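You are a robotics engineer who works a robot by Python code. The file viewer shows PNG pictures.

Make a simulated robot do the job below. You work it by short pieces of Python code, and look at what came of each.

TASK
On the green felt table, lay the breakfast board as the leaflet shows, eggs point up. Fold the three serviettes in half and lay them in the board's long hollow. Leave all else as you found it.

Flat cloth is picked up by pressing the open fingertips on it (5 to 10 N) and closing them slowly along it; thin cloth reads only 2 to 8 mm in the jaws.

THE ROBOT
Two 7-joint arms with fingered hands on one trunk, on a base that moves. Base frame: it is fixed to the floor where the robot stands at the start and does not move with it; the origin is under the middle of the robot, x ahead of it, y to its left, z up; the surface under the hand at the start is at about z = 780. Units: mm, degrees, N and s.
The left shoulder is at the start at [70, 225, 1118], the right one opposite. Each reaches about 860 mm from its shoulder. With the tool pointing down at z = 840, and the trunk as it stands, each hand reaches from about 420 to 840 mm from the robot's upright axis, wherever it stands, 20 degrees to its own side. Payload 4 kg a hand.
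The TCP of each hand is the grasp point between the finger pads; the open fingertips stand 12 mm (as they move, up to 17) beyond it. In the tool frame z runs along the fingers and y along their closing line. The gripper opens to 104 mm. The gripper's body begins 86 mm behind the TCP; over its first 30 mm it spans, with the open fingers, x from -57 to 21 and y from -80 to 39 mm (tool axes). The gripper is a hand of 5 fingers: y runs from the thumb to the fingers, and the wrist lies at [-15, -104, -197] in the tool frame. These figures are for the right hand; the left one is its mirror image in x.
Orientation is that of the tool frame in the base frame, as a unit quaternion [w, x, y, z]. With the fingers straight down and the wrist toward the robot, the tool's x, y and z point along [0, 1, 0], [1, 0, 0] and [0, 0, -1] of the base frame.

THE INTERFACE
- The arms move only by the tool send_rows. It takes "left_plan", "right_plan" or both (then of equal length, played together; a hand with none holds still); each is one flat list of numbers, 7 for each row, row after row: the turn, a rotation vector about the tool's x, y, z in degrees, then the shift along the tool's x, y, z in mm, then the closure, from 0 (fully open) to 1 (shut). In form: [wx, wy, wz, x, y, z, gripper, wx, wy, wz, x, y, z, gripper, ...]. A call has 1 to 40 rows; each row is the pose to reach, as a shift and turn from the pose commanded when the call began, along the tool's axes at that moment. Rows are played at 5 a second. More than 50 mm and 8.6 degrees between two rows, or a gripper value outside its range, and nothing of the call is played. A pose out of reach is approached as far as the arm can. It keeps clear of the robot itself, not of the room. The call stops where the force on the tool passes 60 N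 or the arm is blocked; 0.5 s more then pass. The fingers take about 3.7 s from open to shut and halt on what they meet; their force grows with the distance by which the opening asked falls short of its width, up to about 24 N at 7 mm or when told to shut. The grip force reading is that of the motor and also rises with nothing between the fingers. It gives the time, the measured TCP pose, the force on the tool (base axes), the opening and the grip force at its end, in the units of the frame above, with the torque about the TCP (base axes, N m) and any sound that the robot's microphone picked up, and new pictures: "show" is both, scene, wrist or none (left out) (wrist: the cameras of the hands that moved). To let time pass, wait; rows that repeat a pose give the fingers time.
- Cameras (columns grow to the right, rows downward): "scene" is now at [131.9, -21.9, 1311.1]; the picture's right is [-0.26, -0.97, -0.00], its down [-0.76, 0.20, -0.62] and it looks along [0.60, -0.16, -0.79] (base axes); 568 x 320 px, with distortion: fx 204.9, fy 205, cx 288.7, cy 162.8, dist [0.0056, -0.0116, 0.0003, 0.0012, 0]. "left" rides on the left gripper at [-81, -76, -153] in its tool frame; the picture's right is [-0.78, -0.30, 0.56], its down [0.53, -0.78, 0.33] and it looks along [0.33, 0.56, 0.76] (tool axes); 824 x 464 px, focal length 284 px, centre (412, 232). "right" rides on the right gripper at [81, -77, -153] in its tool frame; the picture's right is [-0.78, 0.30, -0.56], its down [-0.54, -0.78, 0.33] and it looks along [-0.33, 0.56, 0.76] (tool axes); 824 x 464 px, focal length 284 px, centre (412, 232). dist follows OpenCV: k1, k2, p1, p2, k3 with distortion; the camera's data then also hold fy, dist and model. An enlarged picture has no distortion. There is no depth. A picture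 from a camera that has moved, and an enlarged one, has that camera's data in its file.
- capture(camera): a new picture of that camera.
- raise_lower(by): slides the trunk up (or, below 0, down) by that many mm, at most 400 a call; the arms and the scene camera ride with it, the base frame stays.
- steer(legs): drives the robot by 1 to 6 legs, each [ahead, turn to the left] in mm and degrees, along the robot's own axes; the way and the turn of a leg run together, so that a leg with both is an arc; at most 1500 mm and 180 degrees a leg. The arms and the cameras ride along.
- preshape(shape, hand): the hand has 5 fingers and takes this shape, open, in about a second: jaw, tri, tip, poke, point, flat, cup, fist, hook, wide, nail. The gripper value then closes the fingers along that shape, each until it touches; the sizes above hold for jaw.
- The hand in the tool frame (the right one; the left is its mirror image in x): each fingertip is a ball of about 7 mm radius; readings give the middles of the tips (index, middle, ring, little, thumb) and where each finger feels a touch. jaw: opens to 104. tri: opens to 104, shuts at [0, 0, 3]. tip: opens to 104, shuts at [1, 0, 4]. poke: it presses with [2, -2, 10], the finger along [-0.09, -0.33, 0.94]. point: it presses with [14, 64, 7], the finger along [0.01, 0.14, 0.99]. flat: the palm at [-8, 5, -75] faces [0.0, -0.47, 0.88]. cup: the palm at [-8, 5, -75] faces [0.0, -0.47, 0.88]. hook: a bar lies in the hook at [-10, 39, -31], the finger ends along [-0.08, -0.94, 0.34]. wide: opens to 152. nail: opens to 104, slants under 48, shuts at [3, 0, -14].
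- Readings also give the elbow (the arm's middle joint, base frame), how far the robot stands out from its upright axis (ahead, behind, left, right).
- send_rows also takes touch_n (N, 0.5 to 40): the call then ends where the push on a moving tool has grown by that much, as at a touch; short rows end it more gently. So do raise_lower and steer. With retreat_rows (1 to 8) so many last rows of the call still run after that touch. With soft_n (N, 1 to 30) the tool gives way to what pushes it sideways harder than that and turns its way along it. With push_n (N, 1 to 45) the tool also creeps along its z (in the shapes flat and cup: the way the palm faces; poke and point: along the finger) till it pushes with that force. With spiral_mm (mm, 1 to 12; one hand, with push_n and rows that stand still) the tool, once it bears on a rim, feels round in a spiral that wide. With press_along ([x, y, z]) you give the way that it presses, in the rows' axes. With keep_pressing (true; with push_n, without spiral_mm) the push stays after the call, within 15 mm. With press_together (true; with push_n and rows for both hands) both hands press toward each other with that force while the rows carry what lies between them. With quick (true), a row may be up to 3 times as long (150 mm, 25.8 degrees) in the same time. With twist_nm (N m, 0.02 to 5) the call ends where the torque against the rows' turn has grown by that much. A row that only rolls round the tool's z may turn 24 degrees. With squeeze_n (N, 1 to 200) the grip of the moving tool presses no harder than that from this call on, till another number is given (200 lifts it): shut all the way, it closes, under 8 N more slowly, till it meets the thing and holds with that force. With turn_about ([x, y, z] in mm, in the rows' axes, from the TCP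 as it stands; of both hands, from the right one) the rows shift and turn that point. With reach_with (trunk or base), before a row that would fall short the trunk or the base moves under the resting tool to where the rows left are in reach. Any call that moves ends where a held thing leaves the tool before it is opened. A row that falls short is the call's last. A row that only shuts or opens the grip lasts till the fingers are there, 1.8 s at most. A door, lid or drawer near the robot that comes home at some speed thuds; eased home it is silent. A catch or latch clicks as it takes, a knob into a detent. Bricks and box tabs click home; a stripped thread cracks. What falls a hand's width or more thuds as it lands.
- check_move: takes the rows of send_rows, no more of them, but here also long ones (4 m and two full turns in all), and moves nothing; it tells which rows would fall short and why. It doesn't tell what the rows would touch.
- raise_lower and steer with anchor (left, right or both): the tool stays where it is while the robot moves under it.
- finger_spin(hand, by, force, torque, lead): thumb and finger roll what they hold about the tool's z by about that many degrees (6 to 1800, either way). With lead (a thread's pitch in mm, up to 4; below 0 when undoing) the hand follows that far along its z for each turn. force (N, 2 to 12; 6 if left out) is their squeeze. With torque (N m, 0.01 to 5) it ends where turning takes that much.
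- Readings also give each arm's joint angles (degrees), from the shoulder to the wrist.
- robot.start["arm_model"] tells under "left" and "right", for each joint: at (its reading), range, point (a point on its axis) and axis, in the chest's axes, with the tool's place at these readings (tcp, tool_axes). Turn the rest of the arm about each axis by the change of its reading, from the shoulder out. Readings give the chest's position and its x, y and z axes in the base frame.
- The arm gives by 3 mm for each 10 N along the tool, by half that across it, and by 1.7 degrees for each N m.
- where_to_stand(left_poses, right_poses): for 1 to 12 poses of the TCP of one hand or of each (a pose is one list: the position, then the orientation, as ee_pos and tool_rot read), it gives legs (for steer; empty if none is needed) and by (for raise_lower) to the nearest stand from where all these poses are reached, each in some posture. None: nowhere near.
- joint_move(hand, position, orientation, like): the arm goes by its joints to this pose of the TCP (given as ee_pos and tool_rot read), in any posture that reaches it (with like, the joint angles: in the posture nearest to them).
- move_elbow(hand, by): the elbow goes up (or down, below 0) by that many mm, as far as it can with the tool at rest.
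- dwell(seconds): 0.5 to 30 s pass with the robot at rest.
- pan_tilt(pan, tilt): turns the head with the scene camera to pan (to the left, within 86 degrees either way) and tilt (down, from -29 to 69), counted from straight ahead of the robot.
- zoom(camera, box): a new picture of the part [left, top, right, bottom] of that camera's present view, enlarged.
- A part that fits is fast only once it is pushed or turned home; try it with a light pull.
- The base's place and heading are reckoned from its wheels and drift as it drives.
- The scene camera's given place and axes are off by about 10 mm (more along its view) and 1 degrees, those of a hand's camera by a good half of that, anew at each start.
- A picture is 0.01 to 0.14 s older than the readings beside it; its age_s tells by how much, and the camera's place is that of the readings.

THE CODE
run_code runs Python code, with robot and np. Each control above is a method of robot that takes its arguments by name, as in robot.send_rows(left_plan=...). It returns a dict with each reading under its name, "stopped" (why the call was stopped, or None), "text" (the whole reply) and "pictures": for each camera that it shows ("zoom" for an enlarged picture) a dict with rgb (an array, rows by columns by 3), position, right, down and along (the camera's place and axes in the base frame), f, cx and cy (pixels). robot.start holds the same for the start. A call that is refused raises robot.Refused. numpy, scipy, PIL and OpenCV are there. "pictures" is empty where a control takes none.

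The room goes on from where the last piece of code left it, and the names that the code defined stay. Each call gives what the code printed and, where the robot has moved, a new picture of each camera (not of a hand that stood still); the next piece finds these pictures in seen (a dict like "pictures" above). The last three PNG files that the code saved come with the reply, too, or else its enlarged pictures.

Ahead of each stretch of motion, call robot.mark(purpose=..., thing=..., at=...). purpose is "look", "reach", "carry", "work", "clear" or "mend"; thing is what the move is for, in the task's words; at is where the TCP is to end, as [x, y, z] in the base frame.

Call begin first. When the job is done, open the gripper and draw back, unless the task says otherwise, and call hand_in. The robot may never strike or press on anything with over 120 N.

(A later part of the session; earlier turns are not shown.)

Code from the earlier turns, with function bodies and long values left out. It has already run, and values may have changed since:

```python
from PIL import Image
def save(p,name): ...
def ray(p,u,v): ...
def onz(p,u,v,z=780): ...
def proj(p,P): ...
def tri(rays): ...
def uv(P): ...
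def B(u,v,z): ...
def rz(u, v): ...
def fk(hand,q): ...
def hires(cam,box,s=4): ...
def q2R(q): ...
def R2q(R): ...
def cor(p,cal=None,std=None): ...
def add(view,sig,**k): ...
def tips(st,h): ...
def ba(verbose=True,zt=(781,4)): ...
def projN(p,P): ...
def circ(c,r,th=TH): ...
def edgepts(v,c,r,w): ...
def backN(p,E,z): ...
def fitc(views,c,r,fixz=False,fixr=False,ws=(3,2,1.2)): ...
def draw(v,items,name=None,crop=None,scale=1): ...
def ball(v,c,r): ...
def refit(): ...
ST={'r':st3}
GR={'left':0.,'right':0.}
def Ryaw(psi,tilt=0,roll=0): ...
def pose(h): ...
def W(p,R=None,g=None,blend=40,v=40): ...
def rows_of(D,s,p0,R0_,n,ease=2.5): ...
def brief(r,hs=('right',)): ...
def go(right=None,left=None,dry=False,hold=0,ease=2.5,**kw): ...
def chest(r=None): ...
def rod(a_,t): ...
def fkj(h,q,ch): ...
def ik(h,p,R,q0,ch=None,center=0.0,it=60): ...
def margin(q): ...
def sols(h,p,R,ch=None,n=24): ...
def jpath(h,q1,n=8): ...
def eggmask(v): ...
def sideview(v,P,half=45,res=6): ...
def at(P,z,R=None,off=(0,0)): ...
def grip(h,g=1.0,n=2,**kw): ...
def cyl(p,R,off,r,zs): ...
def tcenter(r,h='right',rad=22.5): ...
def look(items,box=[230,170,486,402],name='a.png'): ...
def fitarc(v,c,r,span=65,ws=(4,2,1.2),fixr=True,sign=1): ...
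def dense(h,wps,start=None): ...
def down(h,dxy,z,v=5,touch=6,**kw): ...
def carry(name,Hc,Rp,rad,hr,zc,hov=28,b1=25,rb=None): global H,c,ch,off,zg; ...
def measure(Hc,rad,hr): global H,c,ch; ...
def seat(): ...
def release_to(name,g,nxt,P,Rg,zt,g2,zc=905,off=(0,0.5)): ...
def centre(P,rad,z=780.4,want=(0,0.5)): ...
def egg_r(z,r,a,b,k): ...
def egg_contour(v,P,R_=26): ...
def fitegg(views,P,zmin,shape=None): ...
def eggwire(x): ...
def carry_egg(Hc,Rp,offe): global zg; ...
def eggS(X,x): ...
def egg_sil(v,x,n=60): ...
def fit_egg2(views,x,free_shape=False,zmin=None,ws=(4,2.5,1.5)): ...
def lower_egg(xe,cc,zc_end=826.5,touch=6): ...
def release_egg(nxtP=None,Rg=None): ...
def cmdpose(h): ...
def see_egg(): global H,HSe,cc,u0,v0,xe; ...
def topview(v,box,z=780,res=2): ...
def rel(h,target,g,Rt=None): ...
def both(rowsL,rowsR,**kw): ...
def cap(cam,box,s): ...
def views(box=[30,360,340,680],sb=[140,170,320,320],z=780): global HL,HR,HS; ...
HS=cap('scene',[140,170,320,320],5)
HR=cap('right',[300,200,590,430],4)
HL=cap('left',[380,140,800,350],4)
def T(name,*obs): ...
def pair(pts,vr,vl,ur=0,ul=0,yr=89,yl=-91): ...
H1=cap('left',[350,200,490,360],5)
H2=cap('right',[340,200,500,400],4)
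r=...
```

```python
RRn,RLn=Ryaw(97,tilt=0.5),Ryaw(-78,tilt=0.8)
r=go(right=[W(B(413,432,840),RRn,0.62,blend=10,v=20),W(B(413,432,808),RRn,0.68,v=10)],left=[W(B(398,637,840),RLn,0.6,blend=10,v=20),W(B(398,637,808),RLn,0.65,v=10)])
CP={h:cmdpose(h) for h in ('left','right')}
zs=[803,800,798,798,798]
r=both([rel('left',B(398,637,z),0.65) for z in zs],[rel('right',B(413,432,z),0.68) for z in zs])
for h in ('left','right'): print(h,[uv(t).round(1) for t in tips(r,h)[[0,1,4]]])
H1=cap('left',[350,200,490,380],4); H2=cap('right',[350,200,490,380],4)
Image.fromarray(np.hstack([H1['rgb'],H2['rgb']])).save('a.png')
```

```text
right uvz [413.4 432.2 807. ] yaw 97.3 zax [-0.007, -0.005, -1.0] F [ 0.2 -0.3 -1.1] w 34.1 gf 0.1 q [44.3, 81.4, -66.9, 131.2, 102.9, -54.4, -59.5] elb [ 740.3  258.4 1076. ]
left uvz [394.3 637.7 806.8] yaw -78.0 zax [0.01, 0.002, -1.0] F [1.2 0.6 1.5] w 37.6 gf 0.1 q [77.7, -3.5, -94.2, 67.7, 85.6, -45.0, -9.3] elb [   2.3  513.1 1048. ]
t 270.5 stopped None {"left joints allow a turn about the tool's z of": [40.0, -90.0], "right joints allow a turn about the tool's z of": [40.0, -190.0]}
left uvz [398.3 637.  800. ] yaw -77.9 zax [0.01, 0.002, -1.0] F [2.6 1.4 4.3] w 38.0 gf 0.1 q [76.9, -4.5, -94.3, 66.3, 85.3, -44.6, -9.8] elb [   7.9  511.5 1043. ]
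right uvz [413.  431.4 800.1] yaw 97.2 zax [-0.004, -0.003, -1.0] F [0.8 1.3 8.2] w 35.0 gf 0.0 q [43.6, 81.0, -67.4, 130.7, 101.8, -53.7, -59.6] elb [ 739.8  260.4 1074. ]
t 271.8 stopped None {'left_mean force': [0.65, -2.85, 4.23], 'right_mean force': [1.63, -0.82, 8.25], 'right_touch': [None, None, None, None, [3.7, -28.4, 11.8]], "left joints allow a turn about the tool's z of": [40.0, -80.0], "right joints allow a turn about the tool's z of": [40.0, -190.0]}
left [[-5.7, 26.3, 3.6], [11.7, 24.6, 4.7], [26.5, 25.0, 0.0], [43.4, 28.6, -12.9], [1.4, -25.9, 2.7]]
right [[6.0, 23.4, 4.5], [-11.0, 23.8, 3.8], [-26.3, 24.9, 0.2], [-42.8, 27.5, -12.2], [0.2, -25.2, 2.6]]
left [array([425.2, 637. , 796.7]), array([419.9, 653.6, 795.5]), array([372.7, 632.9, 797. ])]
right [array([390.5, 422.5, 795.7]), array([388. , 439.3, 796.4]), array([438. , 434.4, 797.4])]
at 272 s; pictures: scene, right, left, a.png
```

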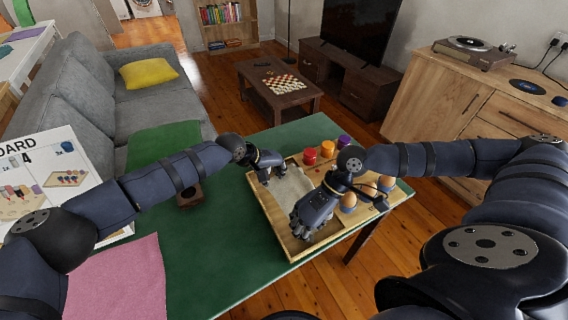

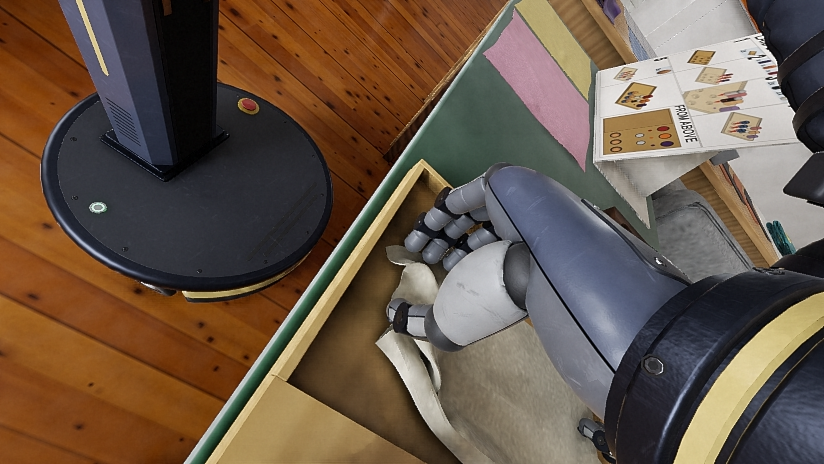

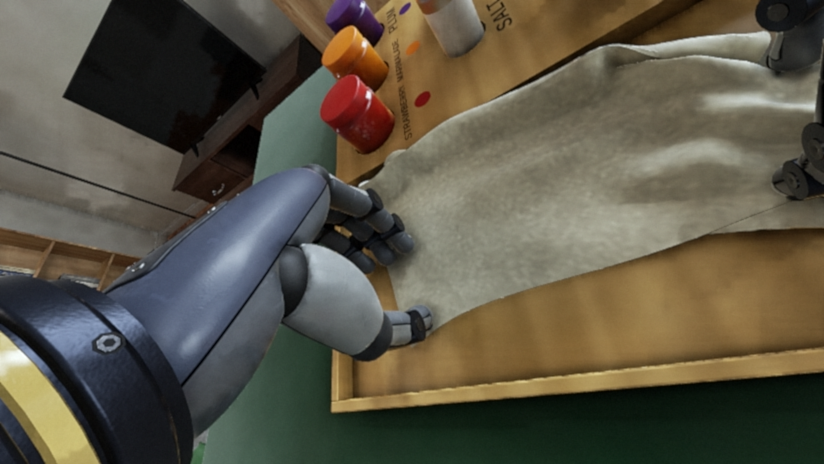

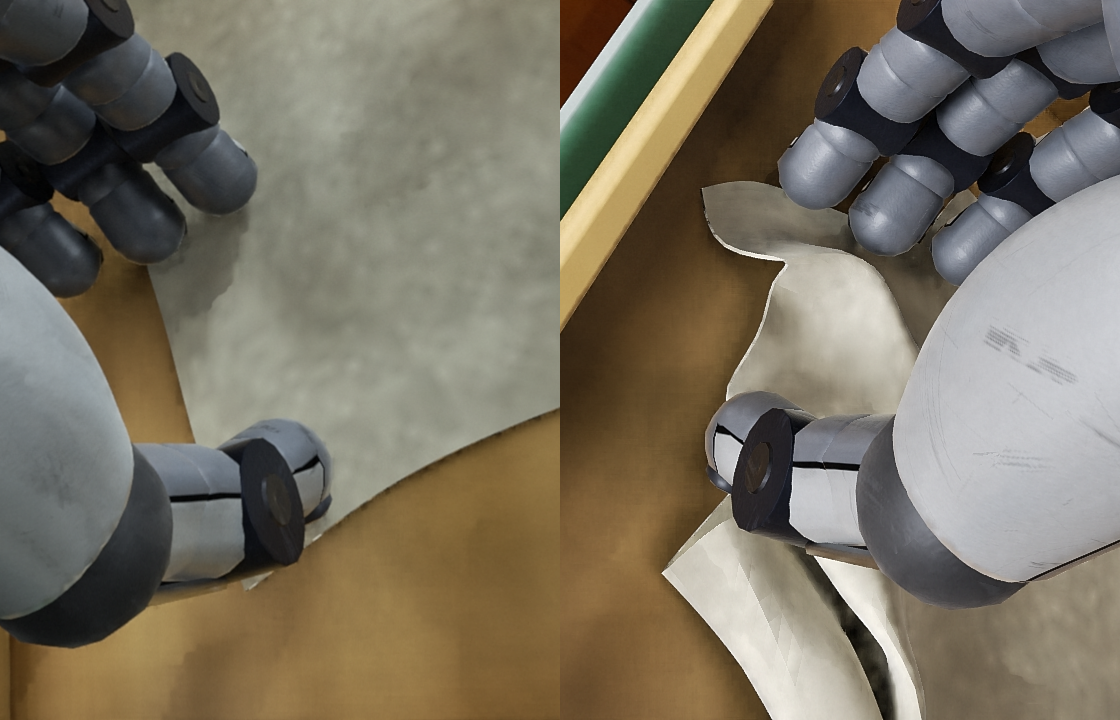

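```python
r=both([[0,0,0,0,0,0.7,0.65]]+[[0,0,0,0,0,0.7,1.0]]*2,[[0,0,0,0,0,-1.3,0.68]]+[[0,0,0,0,0,-1.3,1.0]]*2)
def pinchview():
    H1=cap('left',[350,200,490,380],4); H2=cap('right',[350,200,490,380],4)
    Image.fromarray(np.hstack([H1['rgb'],H2['rgb']])).save('a.png')
pinchview()
```

```text
left uvz [397.9 637.  798.5] yaw -77.9 zax [0.012, 0.003, -1.0] F [-1.1 -0.1  3.2] w 0.0 gf 24.1 q [76.8, -4.4, -94.4, 66.4, 85.2, -44.5, -9.8] elb [   6.9  511.2 1043. ]
right uvz [413.4 431.4 802.1] yaw 97.3 zax [-0.007, -0.005, -1.0] F [ 0.8  0.3 -0.8] w 0.0 gf 24.2 q [43.7, 81.2, -67.2, 130.8, 102.3, -53.9, -59.8] elb [ 740.1  259.4 1075. ]
t 275.4 stopped stopped in row 3 (left hand): the held thing left the tool; the commanded pose is now the measured one {'left_mean force': [0.88, 1.03, 3.76], 'right_mean force': [0.05, -3.72, 5.33], "left joints allow a turn about the tool's z of": [40.0, -80.0], "right joints allow a turn about the tool's z of": [40.0, -190.0], 'stopped in row 3 (left hand)': 'the held thing left the tool; the commanded pose is now the measured one'}
left [[-6.3, -1.5, 2.7], [11.2, -4.1, 2.0], [26.5, -0.6, 0.1], [43.0, 1.7, -13.3], [0.5, -5.6, 0.0]]
right [[6.3, 0.4, 4.5], [-7.6, 2.1, 5.1], [-28.4, -1.2, -0.2], [-42.0, 2.2, -12.2], [-0.1, -11.4, 5.5]]
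at 275 s; pictures: scene, right, left, a.png
```

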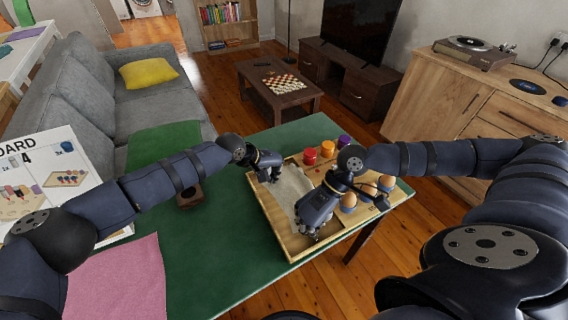

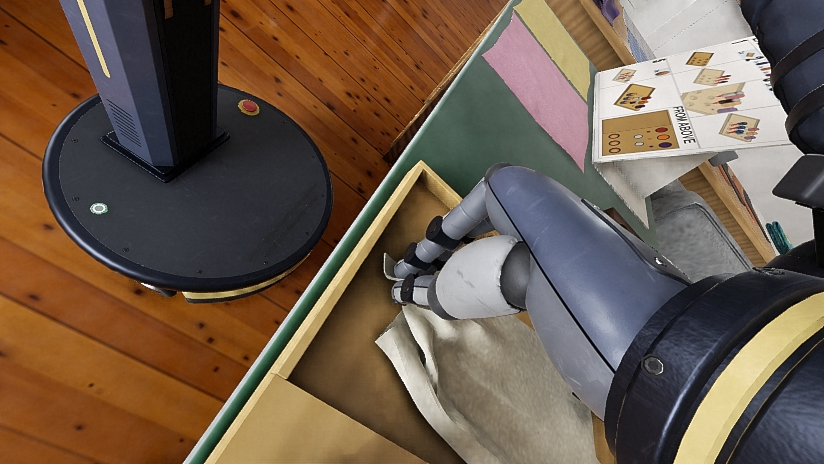

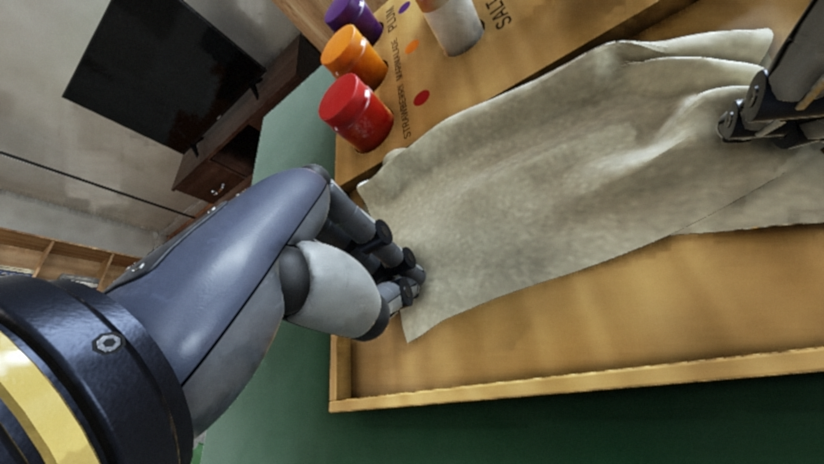

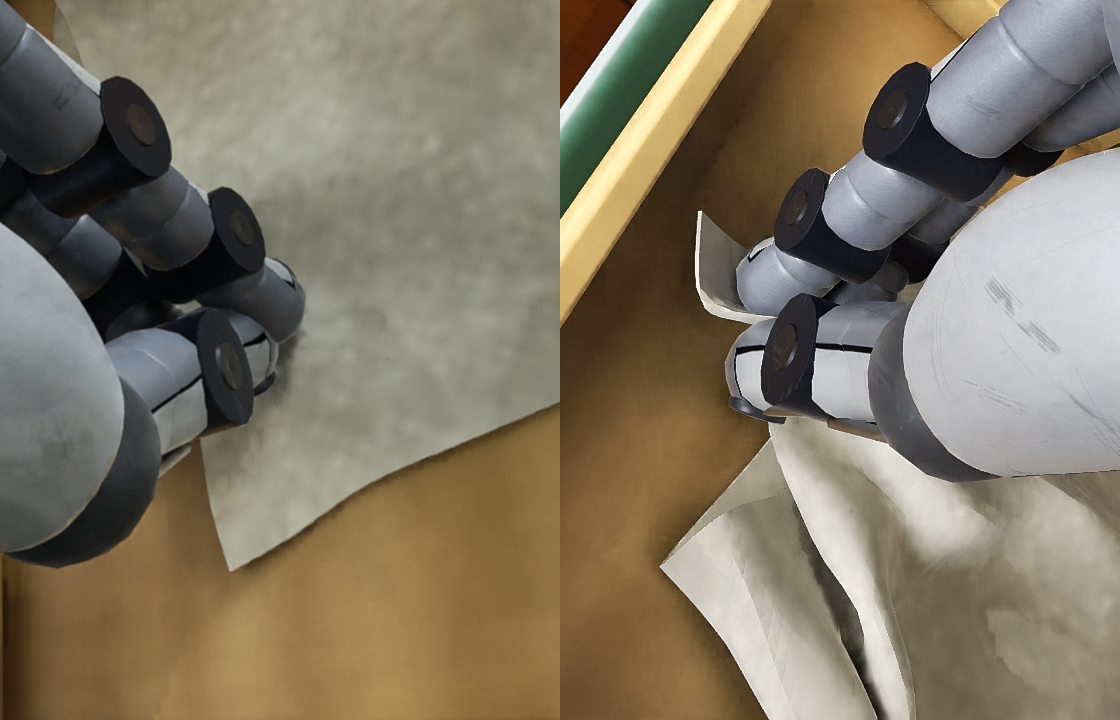

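```python
GR['left']=GR['right']=1.0
RLn=Ryaw(-78,tilt=-0.25)
r=go(left=[W(B(399,637,807),None,0.95,blend=3,v=8),W(B(401,638,807),RLn,0.60,v=8)])
CP={h:cmdpose(h) for h in ('left','right')}
zs=[802,799,796.8,796.8,796.8]
r=both([rel('left',B(401,638,z),0.60,RLn) for z in zs],None)
for h in ('left',): print(h,[uv(t).round(1) for t in tips(r,h)[[0,1,4]]])
pinchview()
```

```text
left uvz [401.1 637.7 807.4] yaw -77.9 zax [0.0, -0.002, -1.0] F [ 0.7  1.7 -0.6] w 40.0 gf 0.0 q [77.7, -5.2, -93.8, 65.7, 85.7, -46.0, -9.6] elb [  11.8  512.5 1048. ]
t 277.8 stopped None {"left joints allow a turn about the tool's z of": [40.0, -80.0]}
left uvz [401.  638.1 799.8] yaw -77.9 zax [0.006, -0.001, -1.0] F [0.5 1.3 6.6] w 41.2 gf 0.0 q [76.7, -5.2, -93.8, 65.1, 85.3, -45.3, -10.3] elb [  12.3  510.6 1042. ]
right uvz [413.4 431.3 802.1] yaw 97.3 zax [-0.007, -0.005, -1.0] F [ 0.6  0.8 -1.1] w 0.0 gf 24.1 q [43.6, 81.2, -67.2, 130.8, 102.3, -53.9, -59.8] elb [ 740.1  259.4 1075. ]
t 279.2 stopped None {'left_mean force': [0.9, -0.87, 6.63], 'right_mean force': [0.55, -0.75, -1.1], "left joints allow a turn about the tool's z of": [40.0, -80.0]}
left [[-6.1, 26.6, 3.2], [10.9, 27.7, 2.9], [27.8, 27.6, 0.0], [42.2, 29.6, -12.2], [0.3, -28.5, 2.6]]
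right [[6.3, 0.4, 4.5], [-7.6, 2.1, 5.1], [-28.4, -1.2, -0.2], [-42.0, 2.2, -12.2], [-0.1, -11.4, 5.5]]
left [array([428.3, 637.8, 796.8]), array([425.8, 654.6, 797. ]), array([373.1, 632.4, 797. ])]
at 279 s; pictures: scene, left, a.png
```

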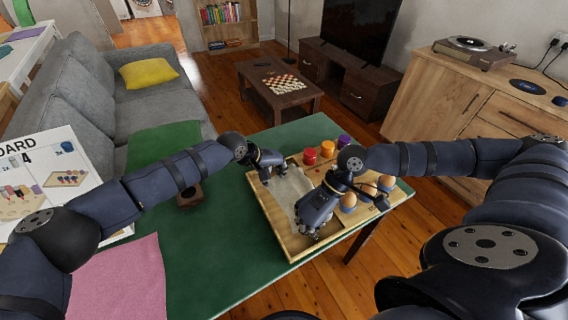

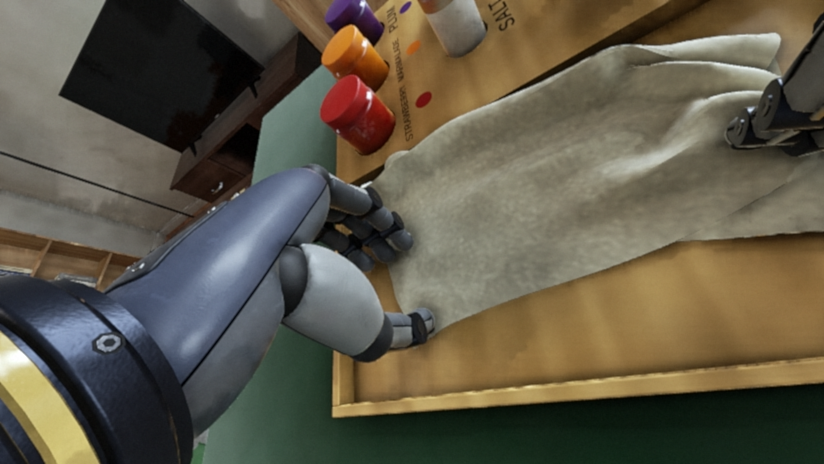

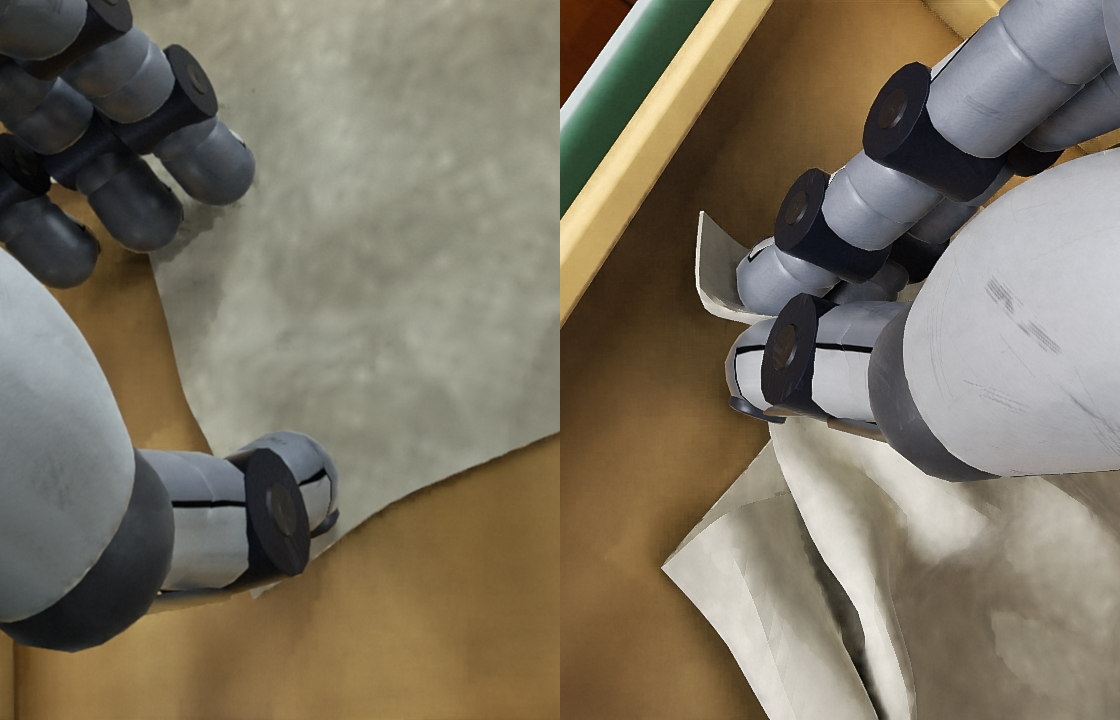

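```python
CP={h:cmdpose(h) for h in ('left','right')}
RLn=Ryaw(-78,tilt=-0.75)
r=both([rel('left',B(401,638,796.6),g,RLn) for g in (0.6,0.6,0.65,0.70,0.75,0.8,0.8)],None)
pinchview()
```

```text
left uvz [401.  637.1 798.2] yaw -77.9 zax [-0.011, -0.007, -1.0] F [0.4 0.9 4.8] w 15.9 gf 3.1 q [76.8, -5.8, -94.1, 64.5, 85.5, -46.1, -10.1] elb [  15.4  510.4 1043. ]
right uvz [413.4 431.4 802.1] yaw 97.3 zax [-0.007, -0.005, -1.0] F [ 0.2  0.5 -1. ] w 0.0 gf 24.2 q [43.6, 81.2, -67.2, 130.8, 102.3, -53.9, -59.8] elb [ 740.1  259.4 1075. ]
t 281.6 stopped None {'left_mean force': [0.35, -1.29, 5.25], 'right_mean force': [0.47, -0.35, -1.14], "left joints allow a turn about the tool's z of": [30.0, -80.0]}
left [[-5.8, 10.7, 2.1], [10.8, 14.3, 1.9], [27.7, 12.4, 0.4], [43.2, 14.3, -11.8], [-0.4, -5.1, 0.2]]
right [[6.3, 0.4, 4.5], [-7.6, 2.1, 5.1], [-28.4, -1.2, -0.2], [-42.0, 2.2, -12.2], [-0.1, -11.4, 5.5]]
at 282 s; pictures: scene, left, a.png
```

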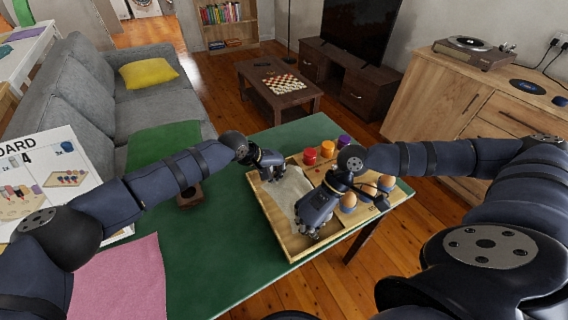

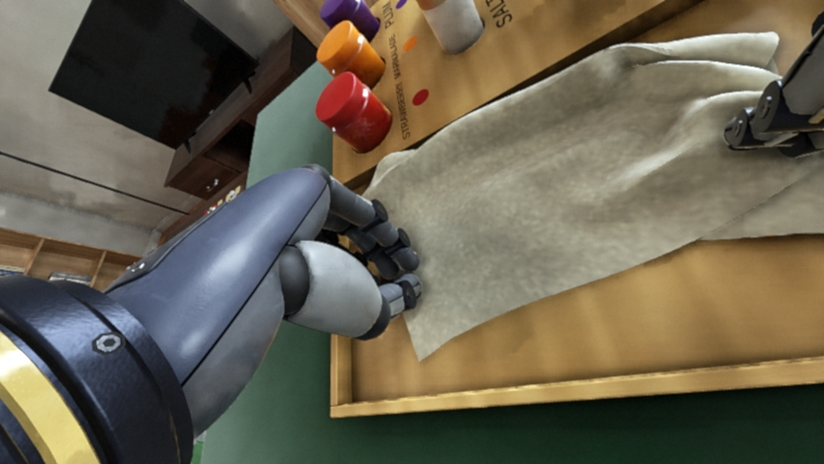

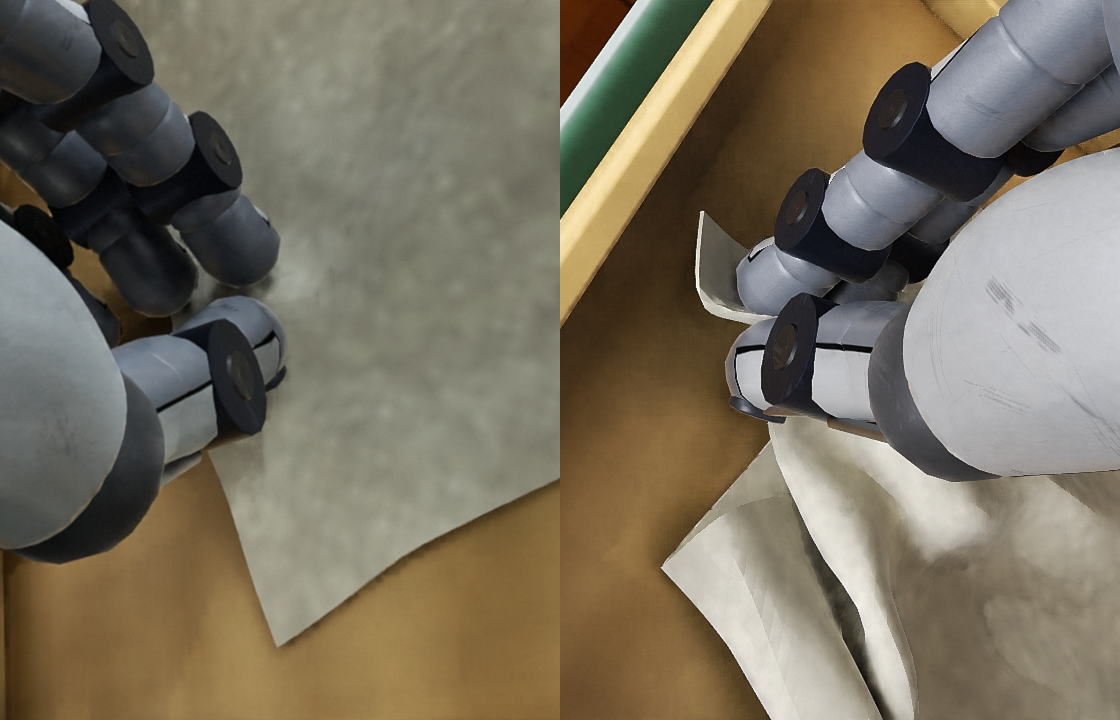

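```python
GR['left']=0.8
RLn=Ryaw(8,tilt=-1.2)
wp=[W(B(400,637,825),None,0.7,blend=10,v=10),W(B(385,620,830),RLn,0.52,v=15)]
c=go(left=wp,dry=True)
q,e,Pj=ik('left',B(385,618,799),RLn,ST['r']['left_joint angles'],center=5); print(q,e,uv(Pj[5]),uv(Pj[3]))
q,e,Pj=ik('left',B(480,635,905),Ryaw(0),q,center=5); print(q,e,uv(Pj[5]),uv(Pj[3]))
q,e,Pj=ik('left',B(360,635,1040),Ryaw(0),q,center=5); print(q,e,uv(Pj[5]),uv(Pj[3]))
print(uv(fkj('right',ST['r']['right_joint angles'],chest())[2][5]))
```

```text
18 every row is in reach
left fingertips at the last pose, as now bent (base frame): [[509.0, -540.0, 828.0], [514.0, -523.0, 828.0], [513.0, -507.0, 830.0], [518.0, -492.0, 842.0], [493.0, -532.0, 829.0]]
[ 73.3 -16.6 -94.6  71.9  39.2 -90.2  98.2] 3.1566486690039363e-13 [384.1 516.5 998.4] [  76.   490.7 1028.5]
[ 86.9 -23.  -89.8  51.6  50.  -85.3  84.1] 110.20323834063777 [ 401.4  596.6 1098.6] [ 109.8  489.8 1103.2]
[110.2  -9.5 -90.7  78.6  73.4 -88.2  87.6] 4.848447710030522e-13 [ 345.   530.4 1237.2] [  36.4  495.4 1230.3]
[516.2 460.1 998.5]
at 282 s; pictures: scene
```

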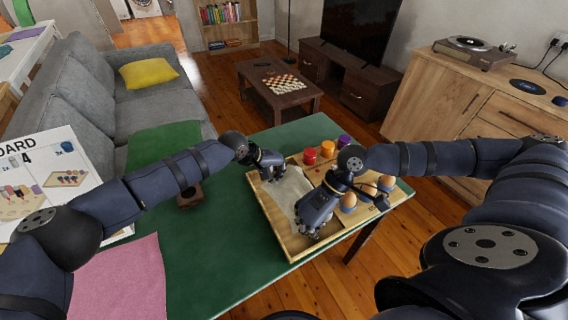

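```python
r=go(left=wp)
views(box=[300,380,520,700],sb=[220,135,400,285],z=789)
Image.fromarray(np.hstack([topview(v,[320,390,520,700],z=789,res=2.8) for v in (HS,HR,HL)])).save('b.png')
print(r['left_fingertips'])
```

```text
left uvz [386.  620.1 829.9] yaw 8.0 zax [0.008, -0.017, -1.0] F [1.  0.5 1.6] w 48.9 gf 0.1 q [74.1, -16.3, -89.9, 73.8, 38.3, -94.0, 95.7] elb [  73.9  492.9 1034. ]
t 285.7 stopped None {"left joints allow a turn about the tool's z of": [140.0, -10.0]}
[[-7.2, 32.6, 4.1], [11.6, 31.9, 4.2], [27.5, 32.1, 0.2], [43.4, 34.4, -11.9], [0.7, -32.3, 2.7]]
at 286 s; pictures: scene, left, a.png, b.png
```

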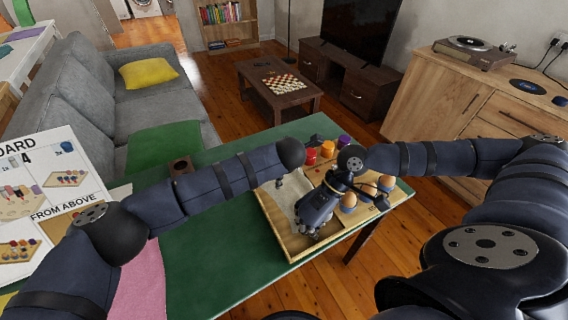

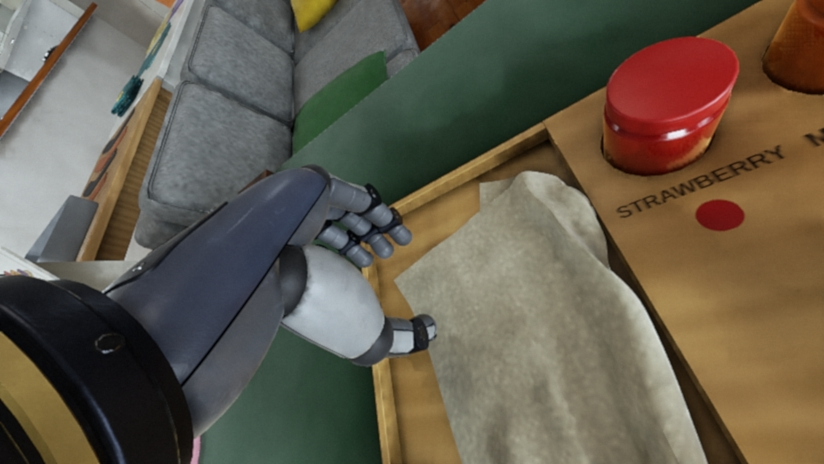

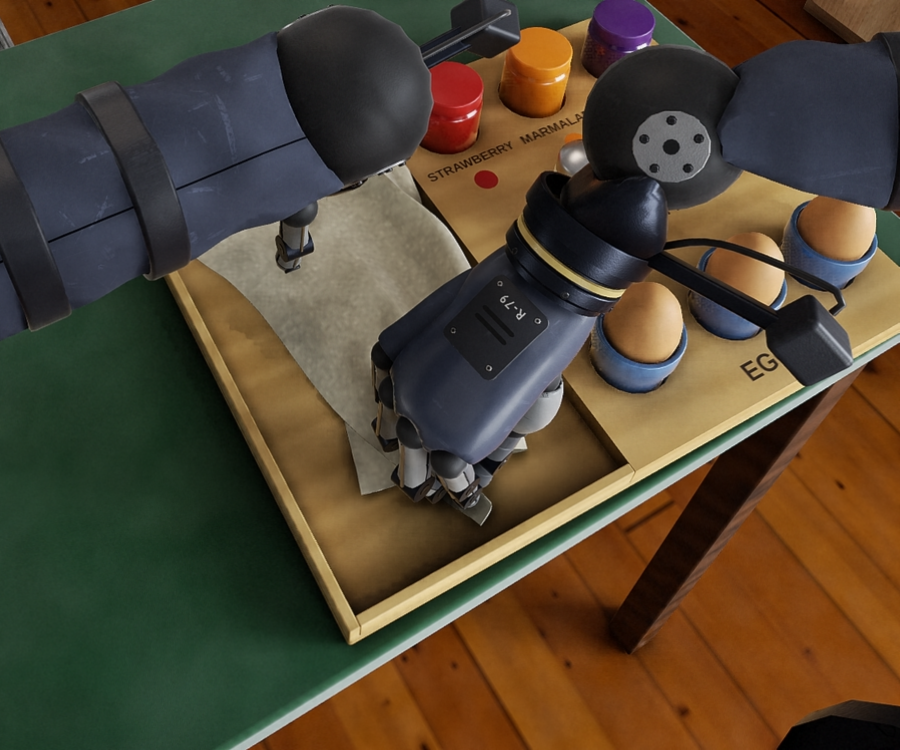

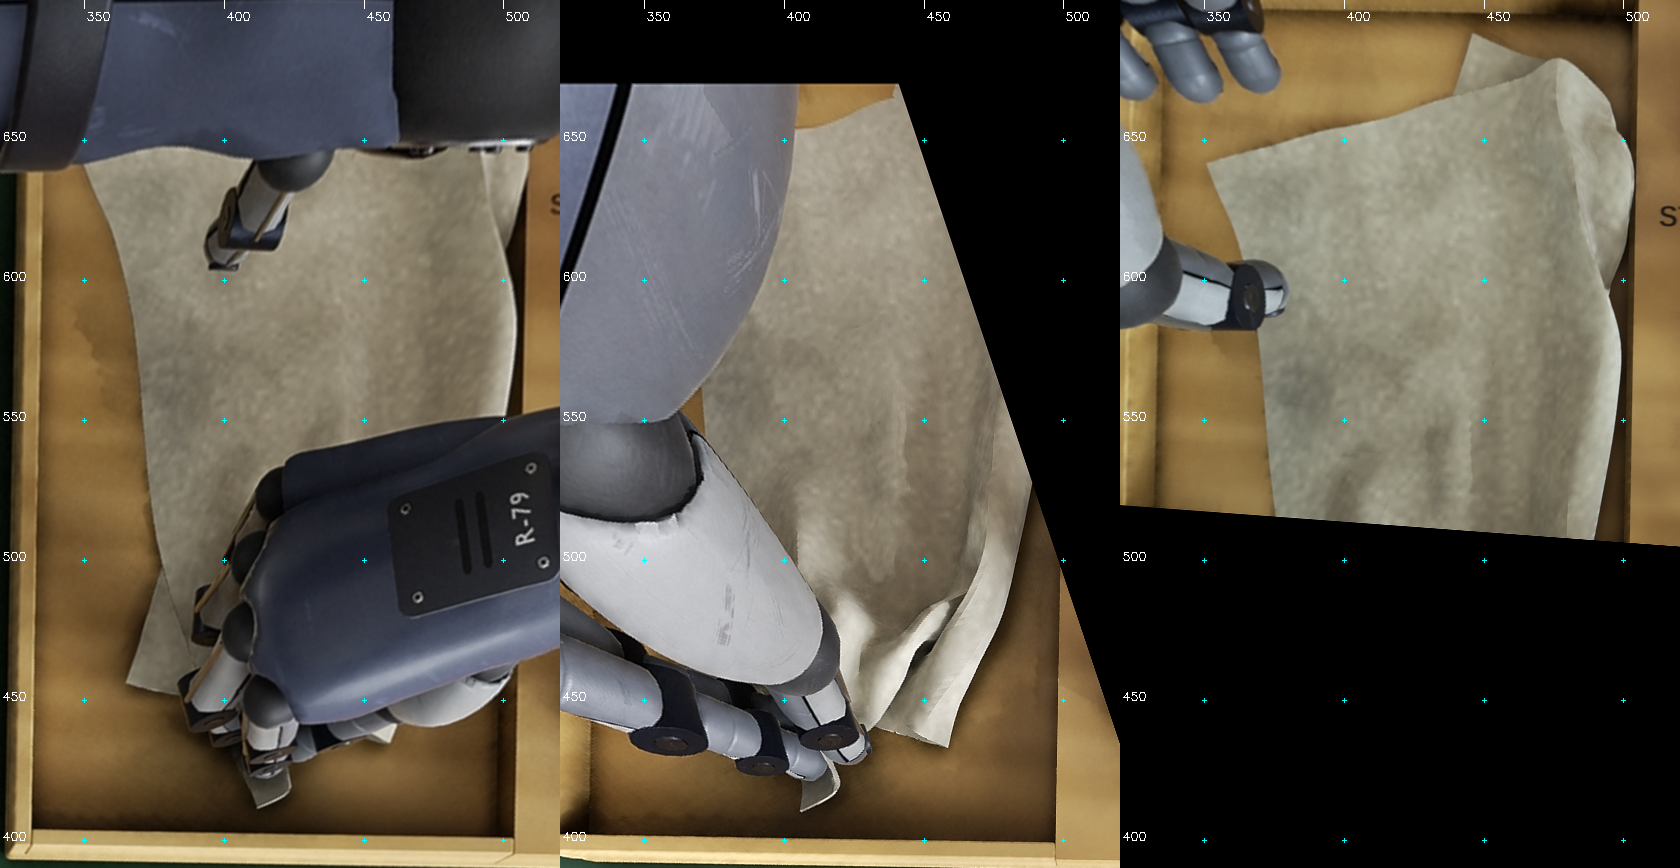

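```python
RLn=Ryaw(8,tilt=-0.6)
r=go(left=[W(B(382,612,806),RLn,0.60,v=10)])
CP={h:cmdpose(h) for h in ('left','right')}
r=both([rel('left',B(382,612,z),0.60,RLn) for z in (802,799,796.5,796.5,796.5)],None)
for h in ('left',): print(h,[uv(t).round(1) for t in tips(r,h)[[0,1,4]]])
if r['stopped'] is None and 4<r['left_wrist_force'][2]<12:
    r=both([[0,0,0,0,0,0,g] for g in (1.0,1.0)],None)
pinchview()
```

```text
left uvz [381.7 611.9 806.4] yaw 7.9 zax [-0.002, -0.013, -1.0] F [0.5 1.2 0.2] w 41.9 gf 0.1 q [71.7, -15.8, -92.0, 74.7, 36.3, -93.4, 97.2] elb [  71.6  490.1 1020. ]
t 287.1 stopped None {"left joints allow a turn about the tool's z of": [140.0, -10.0]}
left uvz [381.9 612.7 799.6] yaw 8.1 zax [0.001, -0.003, -1.0] F [-1.8  1.1 10.7] w 42.0 gf 0.1 q [70.9, -16.0, -92.7, 74.0, 35.2, -92.8, 97.8] elb [  73.   488.6 1015.9]
right uvz [413.2 431.2 802. ] yaw 97.3 zax [-0.007, -0.005, -1.0] F [-0.1  1.7 -1.9] w 0.0 gf 23.7 q [43.6, 81.2, -67.2, 130.8, 102.3, -53.9, -59.9] elb [ 740.1  259.4 1075. ]
t 288.3 stopped None {'left_mean force': [1.9, 1.1, 9.78], 'right_mean force': [1.78, -0.31, -1.8], "left joints allow a turn about the tool's z of": [140.0, -10.0]}
left [[-5.8, 26.7, 3.6], [10.9, 27.1, 2.6], [27.5, 28.1, 0.9], [43.5, 31.6, -11.6], [-0.6, -27.2, 3.8]]
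right [[6.3, 0.4, 4.5], [-7.6, 2.1, 5.1], [-28.4, -1.2, -0.2], [-42.0, 2.2, -12.2], [-0.1, -11.4, 5.5]]
left [array([383.9, 640. , 795.9]), array([367.3, 638. , 796.9]), array([386.4, 585.9, 795.9])]
left uvz [381.5 614.  799.1] yaw 8.1 zax [0.003, 0.001, -1.0] F [-0.2  4.5  6.8] w 3.9 gf 24.1 q [70.9, -15.9, -92.8, 74.1, 35.0, -92.7, 97.8] elb [  72.1  488.3 1016. ]
right uvz [413.2 431.4 802.1] yaw 97.3 zax [-0.007, -0.005, -1.0] F [ 0.1  1.5 -1.5] w 0.0 gf 23.8 q [43.6, 81.2, -67.2, 130.8, 102.3, -53.9, -59.8] elb [ 740.1  259.4 1075. ]
t 292.2 stopped None {'left_mean force': [2.69, -0.55, 8.93], 'right_mean force': [1.41, -0.23, -1.73], "left joints allow a turn about the tool's z of": [140.0, -10.0]}
left [[-5.8, 19.5, 2.7], [10.7, 0.5, 0.5], [27.8, 9.2, -0.2], [42.3, 10.8, -13.1], [-1.9, 14.2, -4.5]]
right [[6.3, 0.4, 4.5], [-7.6, 2.1, 5.1], [-28.4, -1.2, -0.2], [-42.0, 2.2, -12.2], [-0.1, -11.4, 5.5]]
at 292 s; pictures: scene, left, a.png
```

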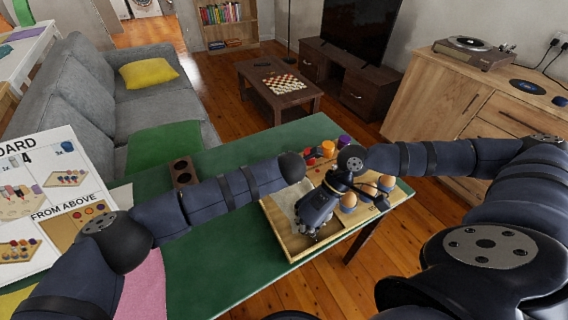

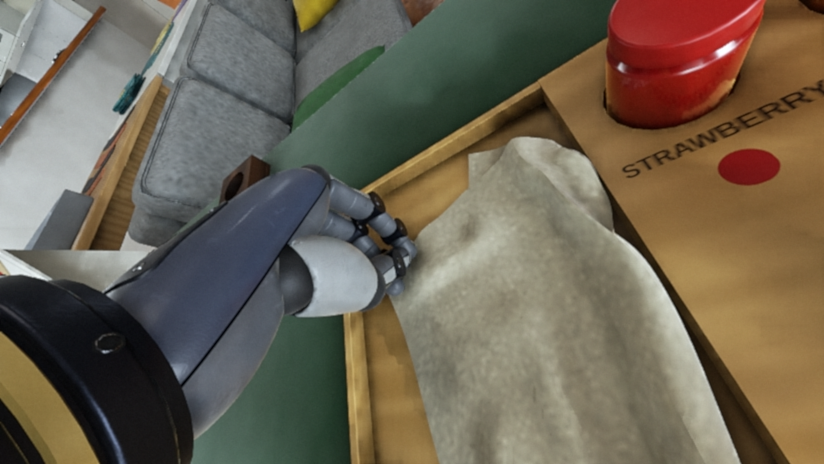

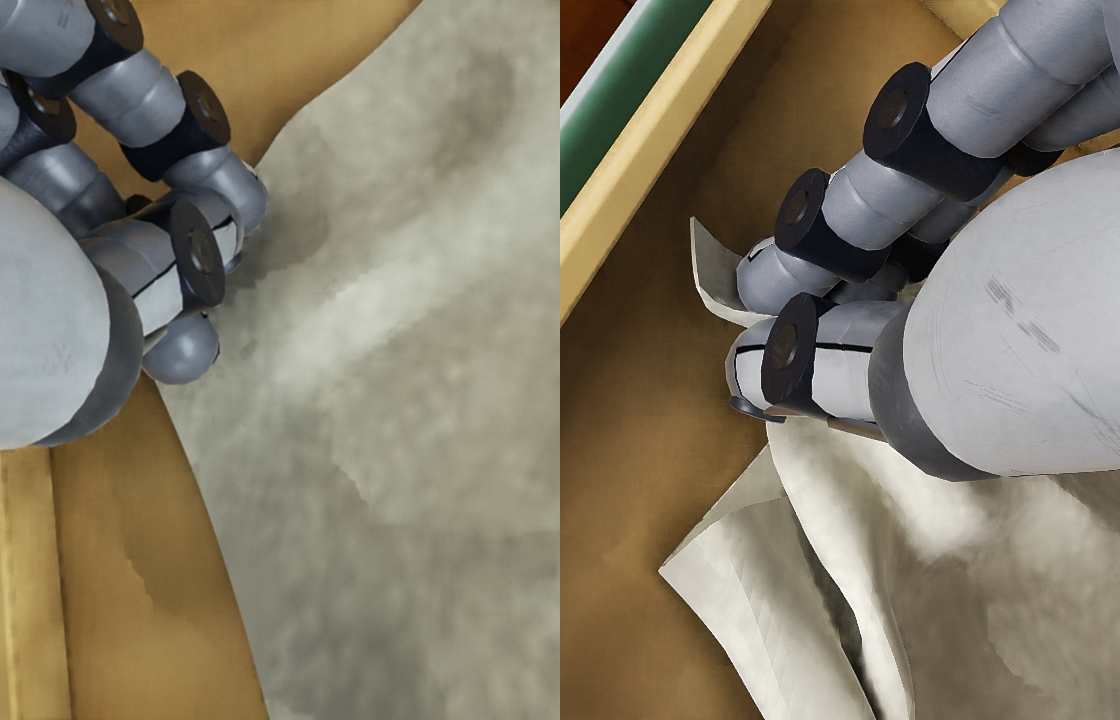

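```python
GR['left']=1.0
RLn=Ryaw(8,tilt=-2.5)
r=go(left=[W(B(382,612,812),None,0.9,blend=3,v=10),W(B(381,606,812),RLn,0.52,v=8)])
HL=cap('left',[330,150,620,464],3); Image.fromarray(np.hstack([topview(HL,[320,520,520,700],z=789,res=4)])).save('b.png'); save(HL,'a.png')
print(r['left_fingertips'],[uv(t).round(1) for t in tips(r,'left')[[0,1,4]]])
```

```text
left uvz [380.6 606.  811.7] yaw 7.9 zax [0.003, -0.043, -0.999] F [1.1 0.9 1.8] w 48.4 gf 0.0 q [71.5, -15.4, -90.4, 75.8, 37.3, -94.7, 96.5] elb [  69.4  490.7 1020. ]
t 294.9 stopped None {"left joints allow a turn about the tool's z of": [140.0, -10.0]}
[[-6.0, 31.6, 4.4], [11.0, 31.9, 3.6], [28.6, 32.0, -0.1], [43.0, 33.9, -12.0], [2.1, -33.1, 3.3]] [array([382.2, 637.9, 805.9]), array([365.3, 635.9, 806.8]), array([383.1, 572.8, 809.8])]
at 295 s; pictures: scene, left, b.png, a.png
```

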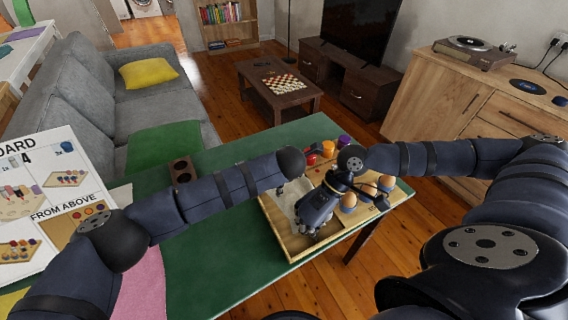

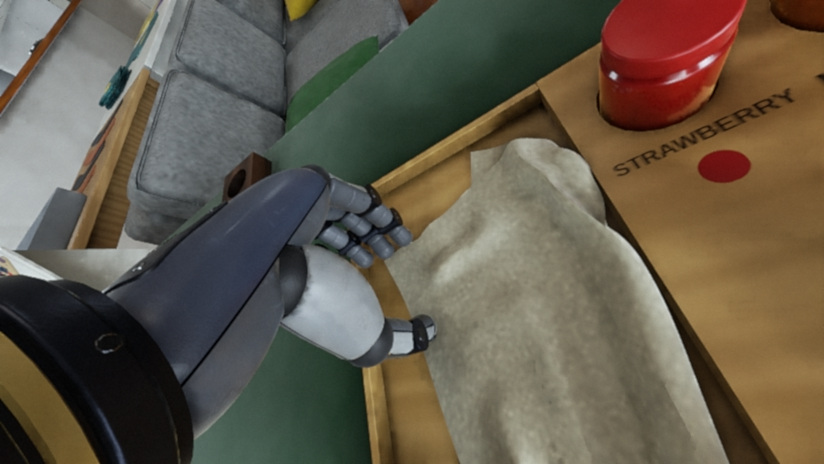

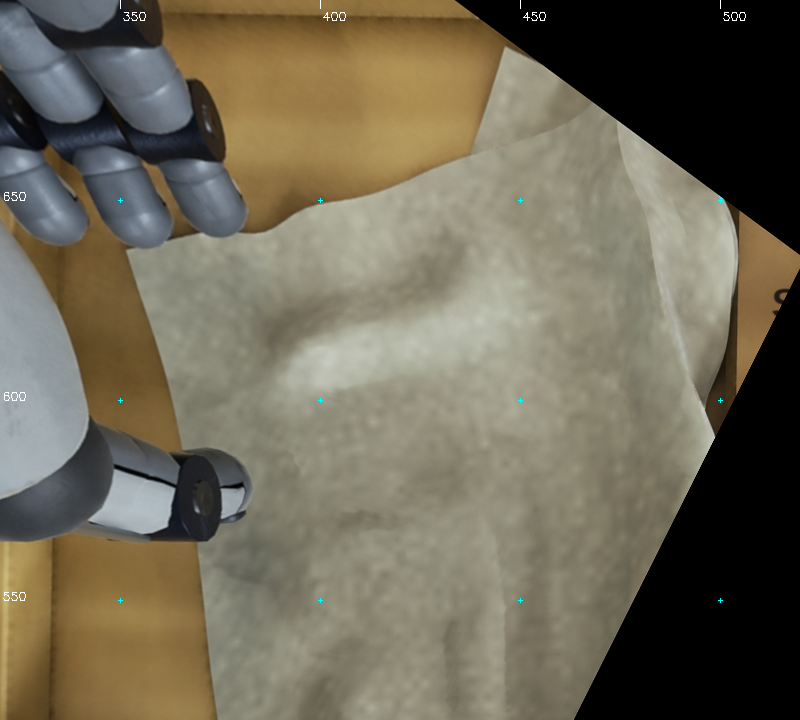

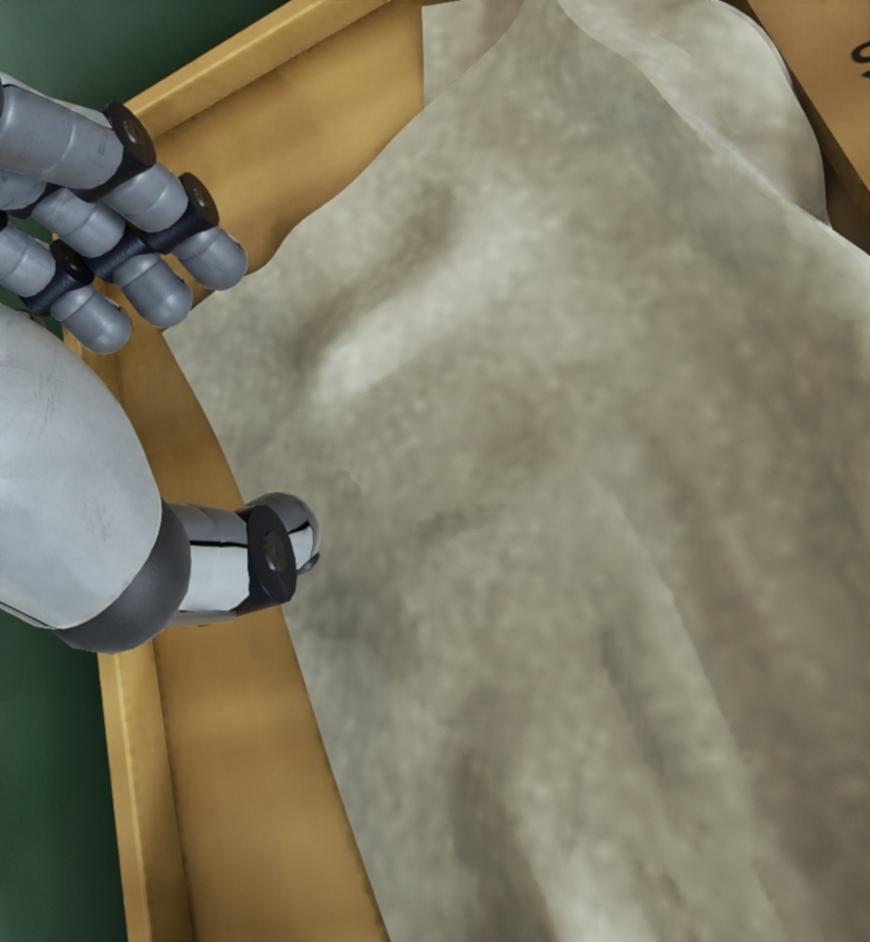

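```python
CP={h:cmdpose(h) for h in ('left','right')}
d=-(CP['left'][1][:,1])*np.array([1,1,0])
P0=B(384,602,0)
rows=[rel('left',at(P0,z),0.52,RLn) for z in (807,803,800.5,799.3,799.3)]+[rel('left',at(P0+d*s,799.3),0.52,RLn) for s in (3,7,11,15,18,20,20)]
r=both(rows,None)
HL=cap('left',[330,150,620,464],3); Image.fromarray(np.hstack([topview(HL,[320,520,520,700],z=789,res=4)])).save('b.png'); save(HL,'a.png')
```

```text
left uvz [385.8 584.  801.3] yaw 8.1 zax [0.005, -0.037, -0.999] F [1.3 4.1 5.8] w 49.7 gf 0.1 q [70.3, -16.3, -92.5, 77.9, 36.6, -95.9, 100.1] elb [  74.5  486.9 1014. ]
right uvz [413.5 431.4 801.9] yaw 97.3 zax [-0.007, -0.005, -1.0] F [ 0.5  0.5 -0.7] w 0.0 gf 24.2 q [43.6, 81.2, -67.2, 130.8, 102.3, -53.9, -59.8] elb [ 740.1  259.4 1075. ]
t 297.7 stopped None {"left joints allow a turn about the tool's z of": [150.0, -10.0]}
left [[-6.7, 33.4, 3.9], [10.3, 30.4, 5.2], [28.6, 32.0, -0.1], [43.0, 33.9, -12.0], [2.1, -33.1, 3.3]]
right [[6.3, 0.4, 4.5], [-7.6, 2.1, 5.1], [-28.4, -1.2, -0.2], [-42.0, 2.2, -12.2], [-0.1, -11.4, 5.5]]
at 298 s; pictures: scene, left, b.png, a.png
```

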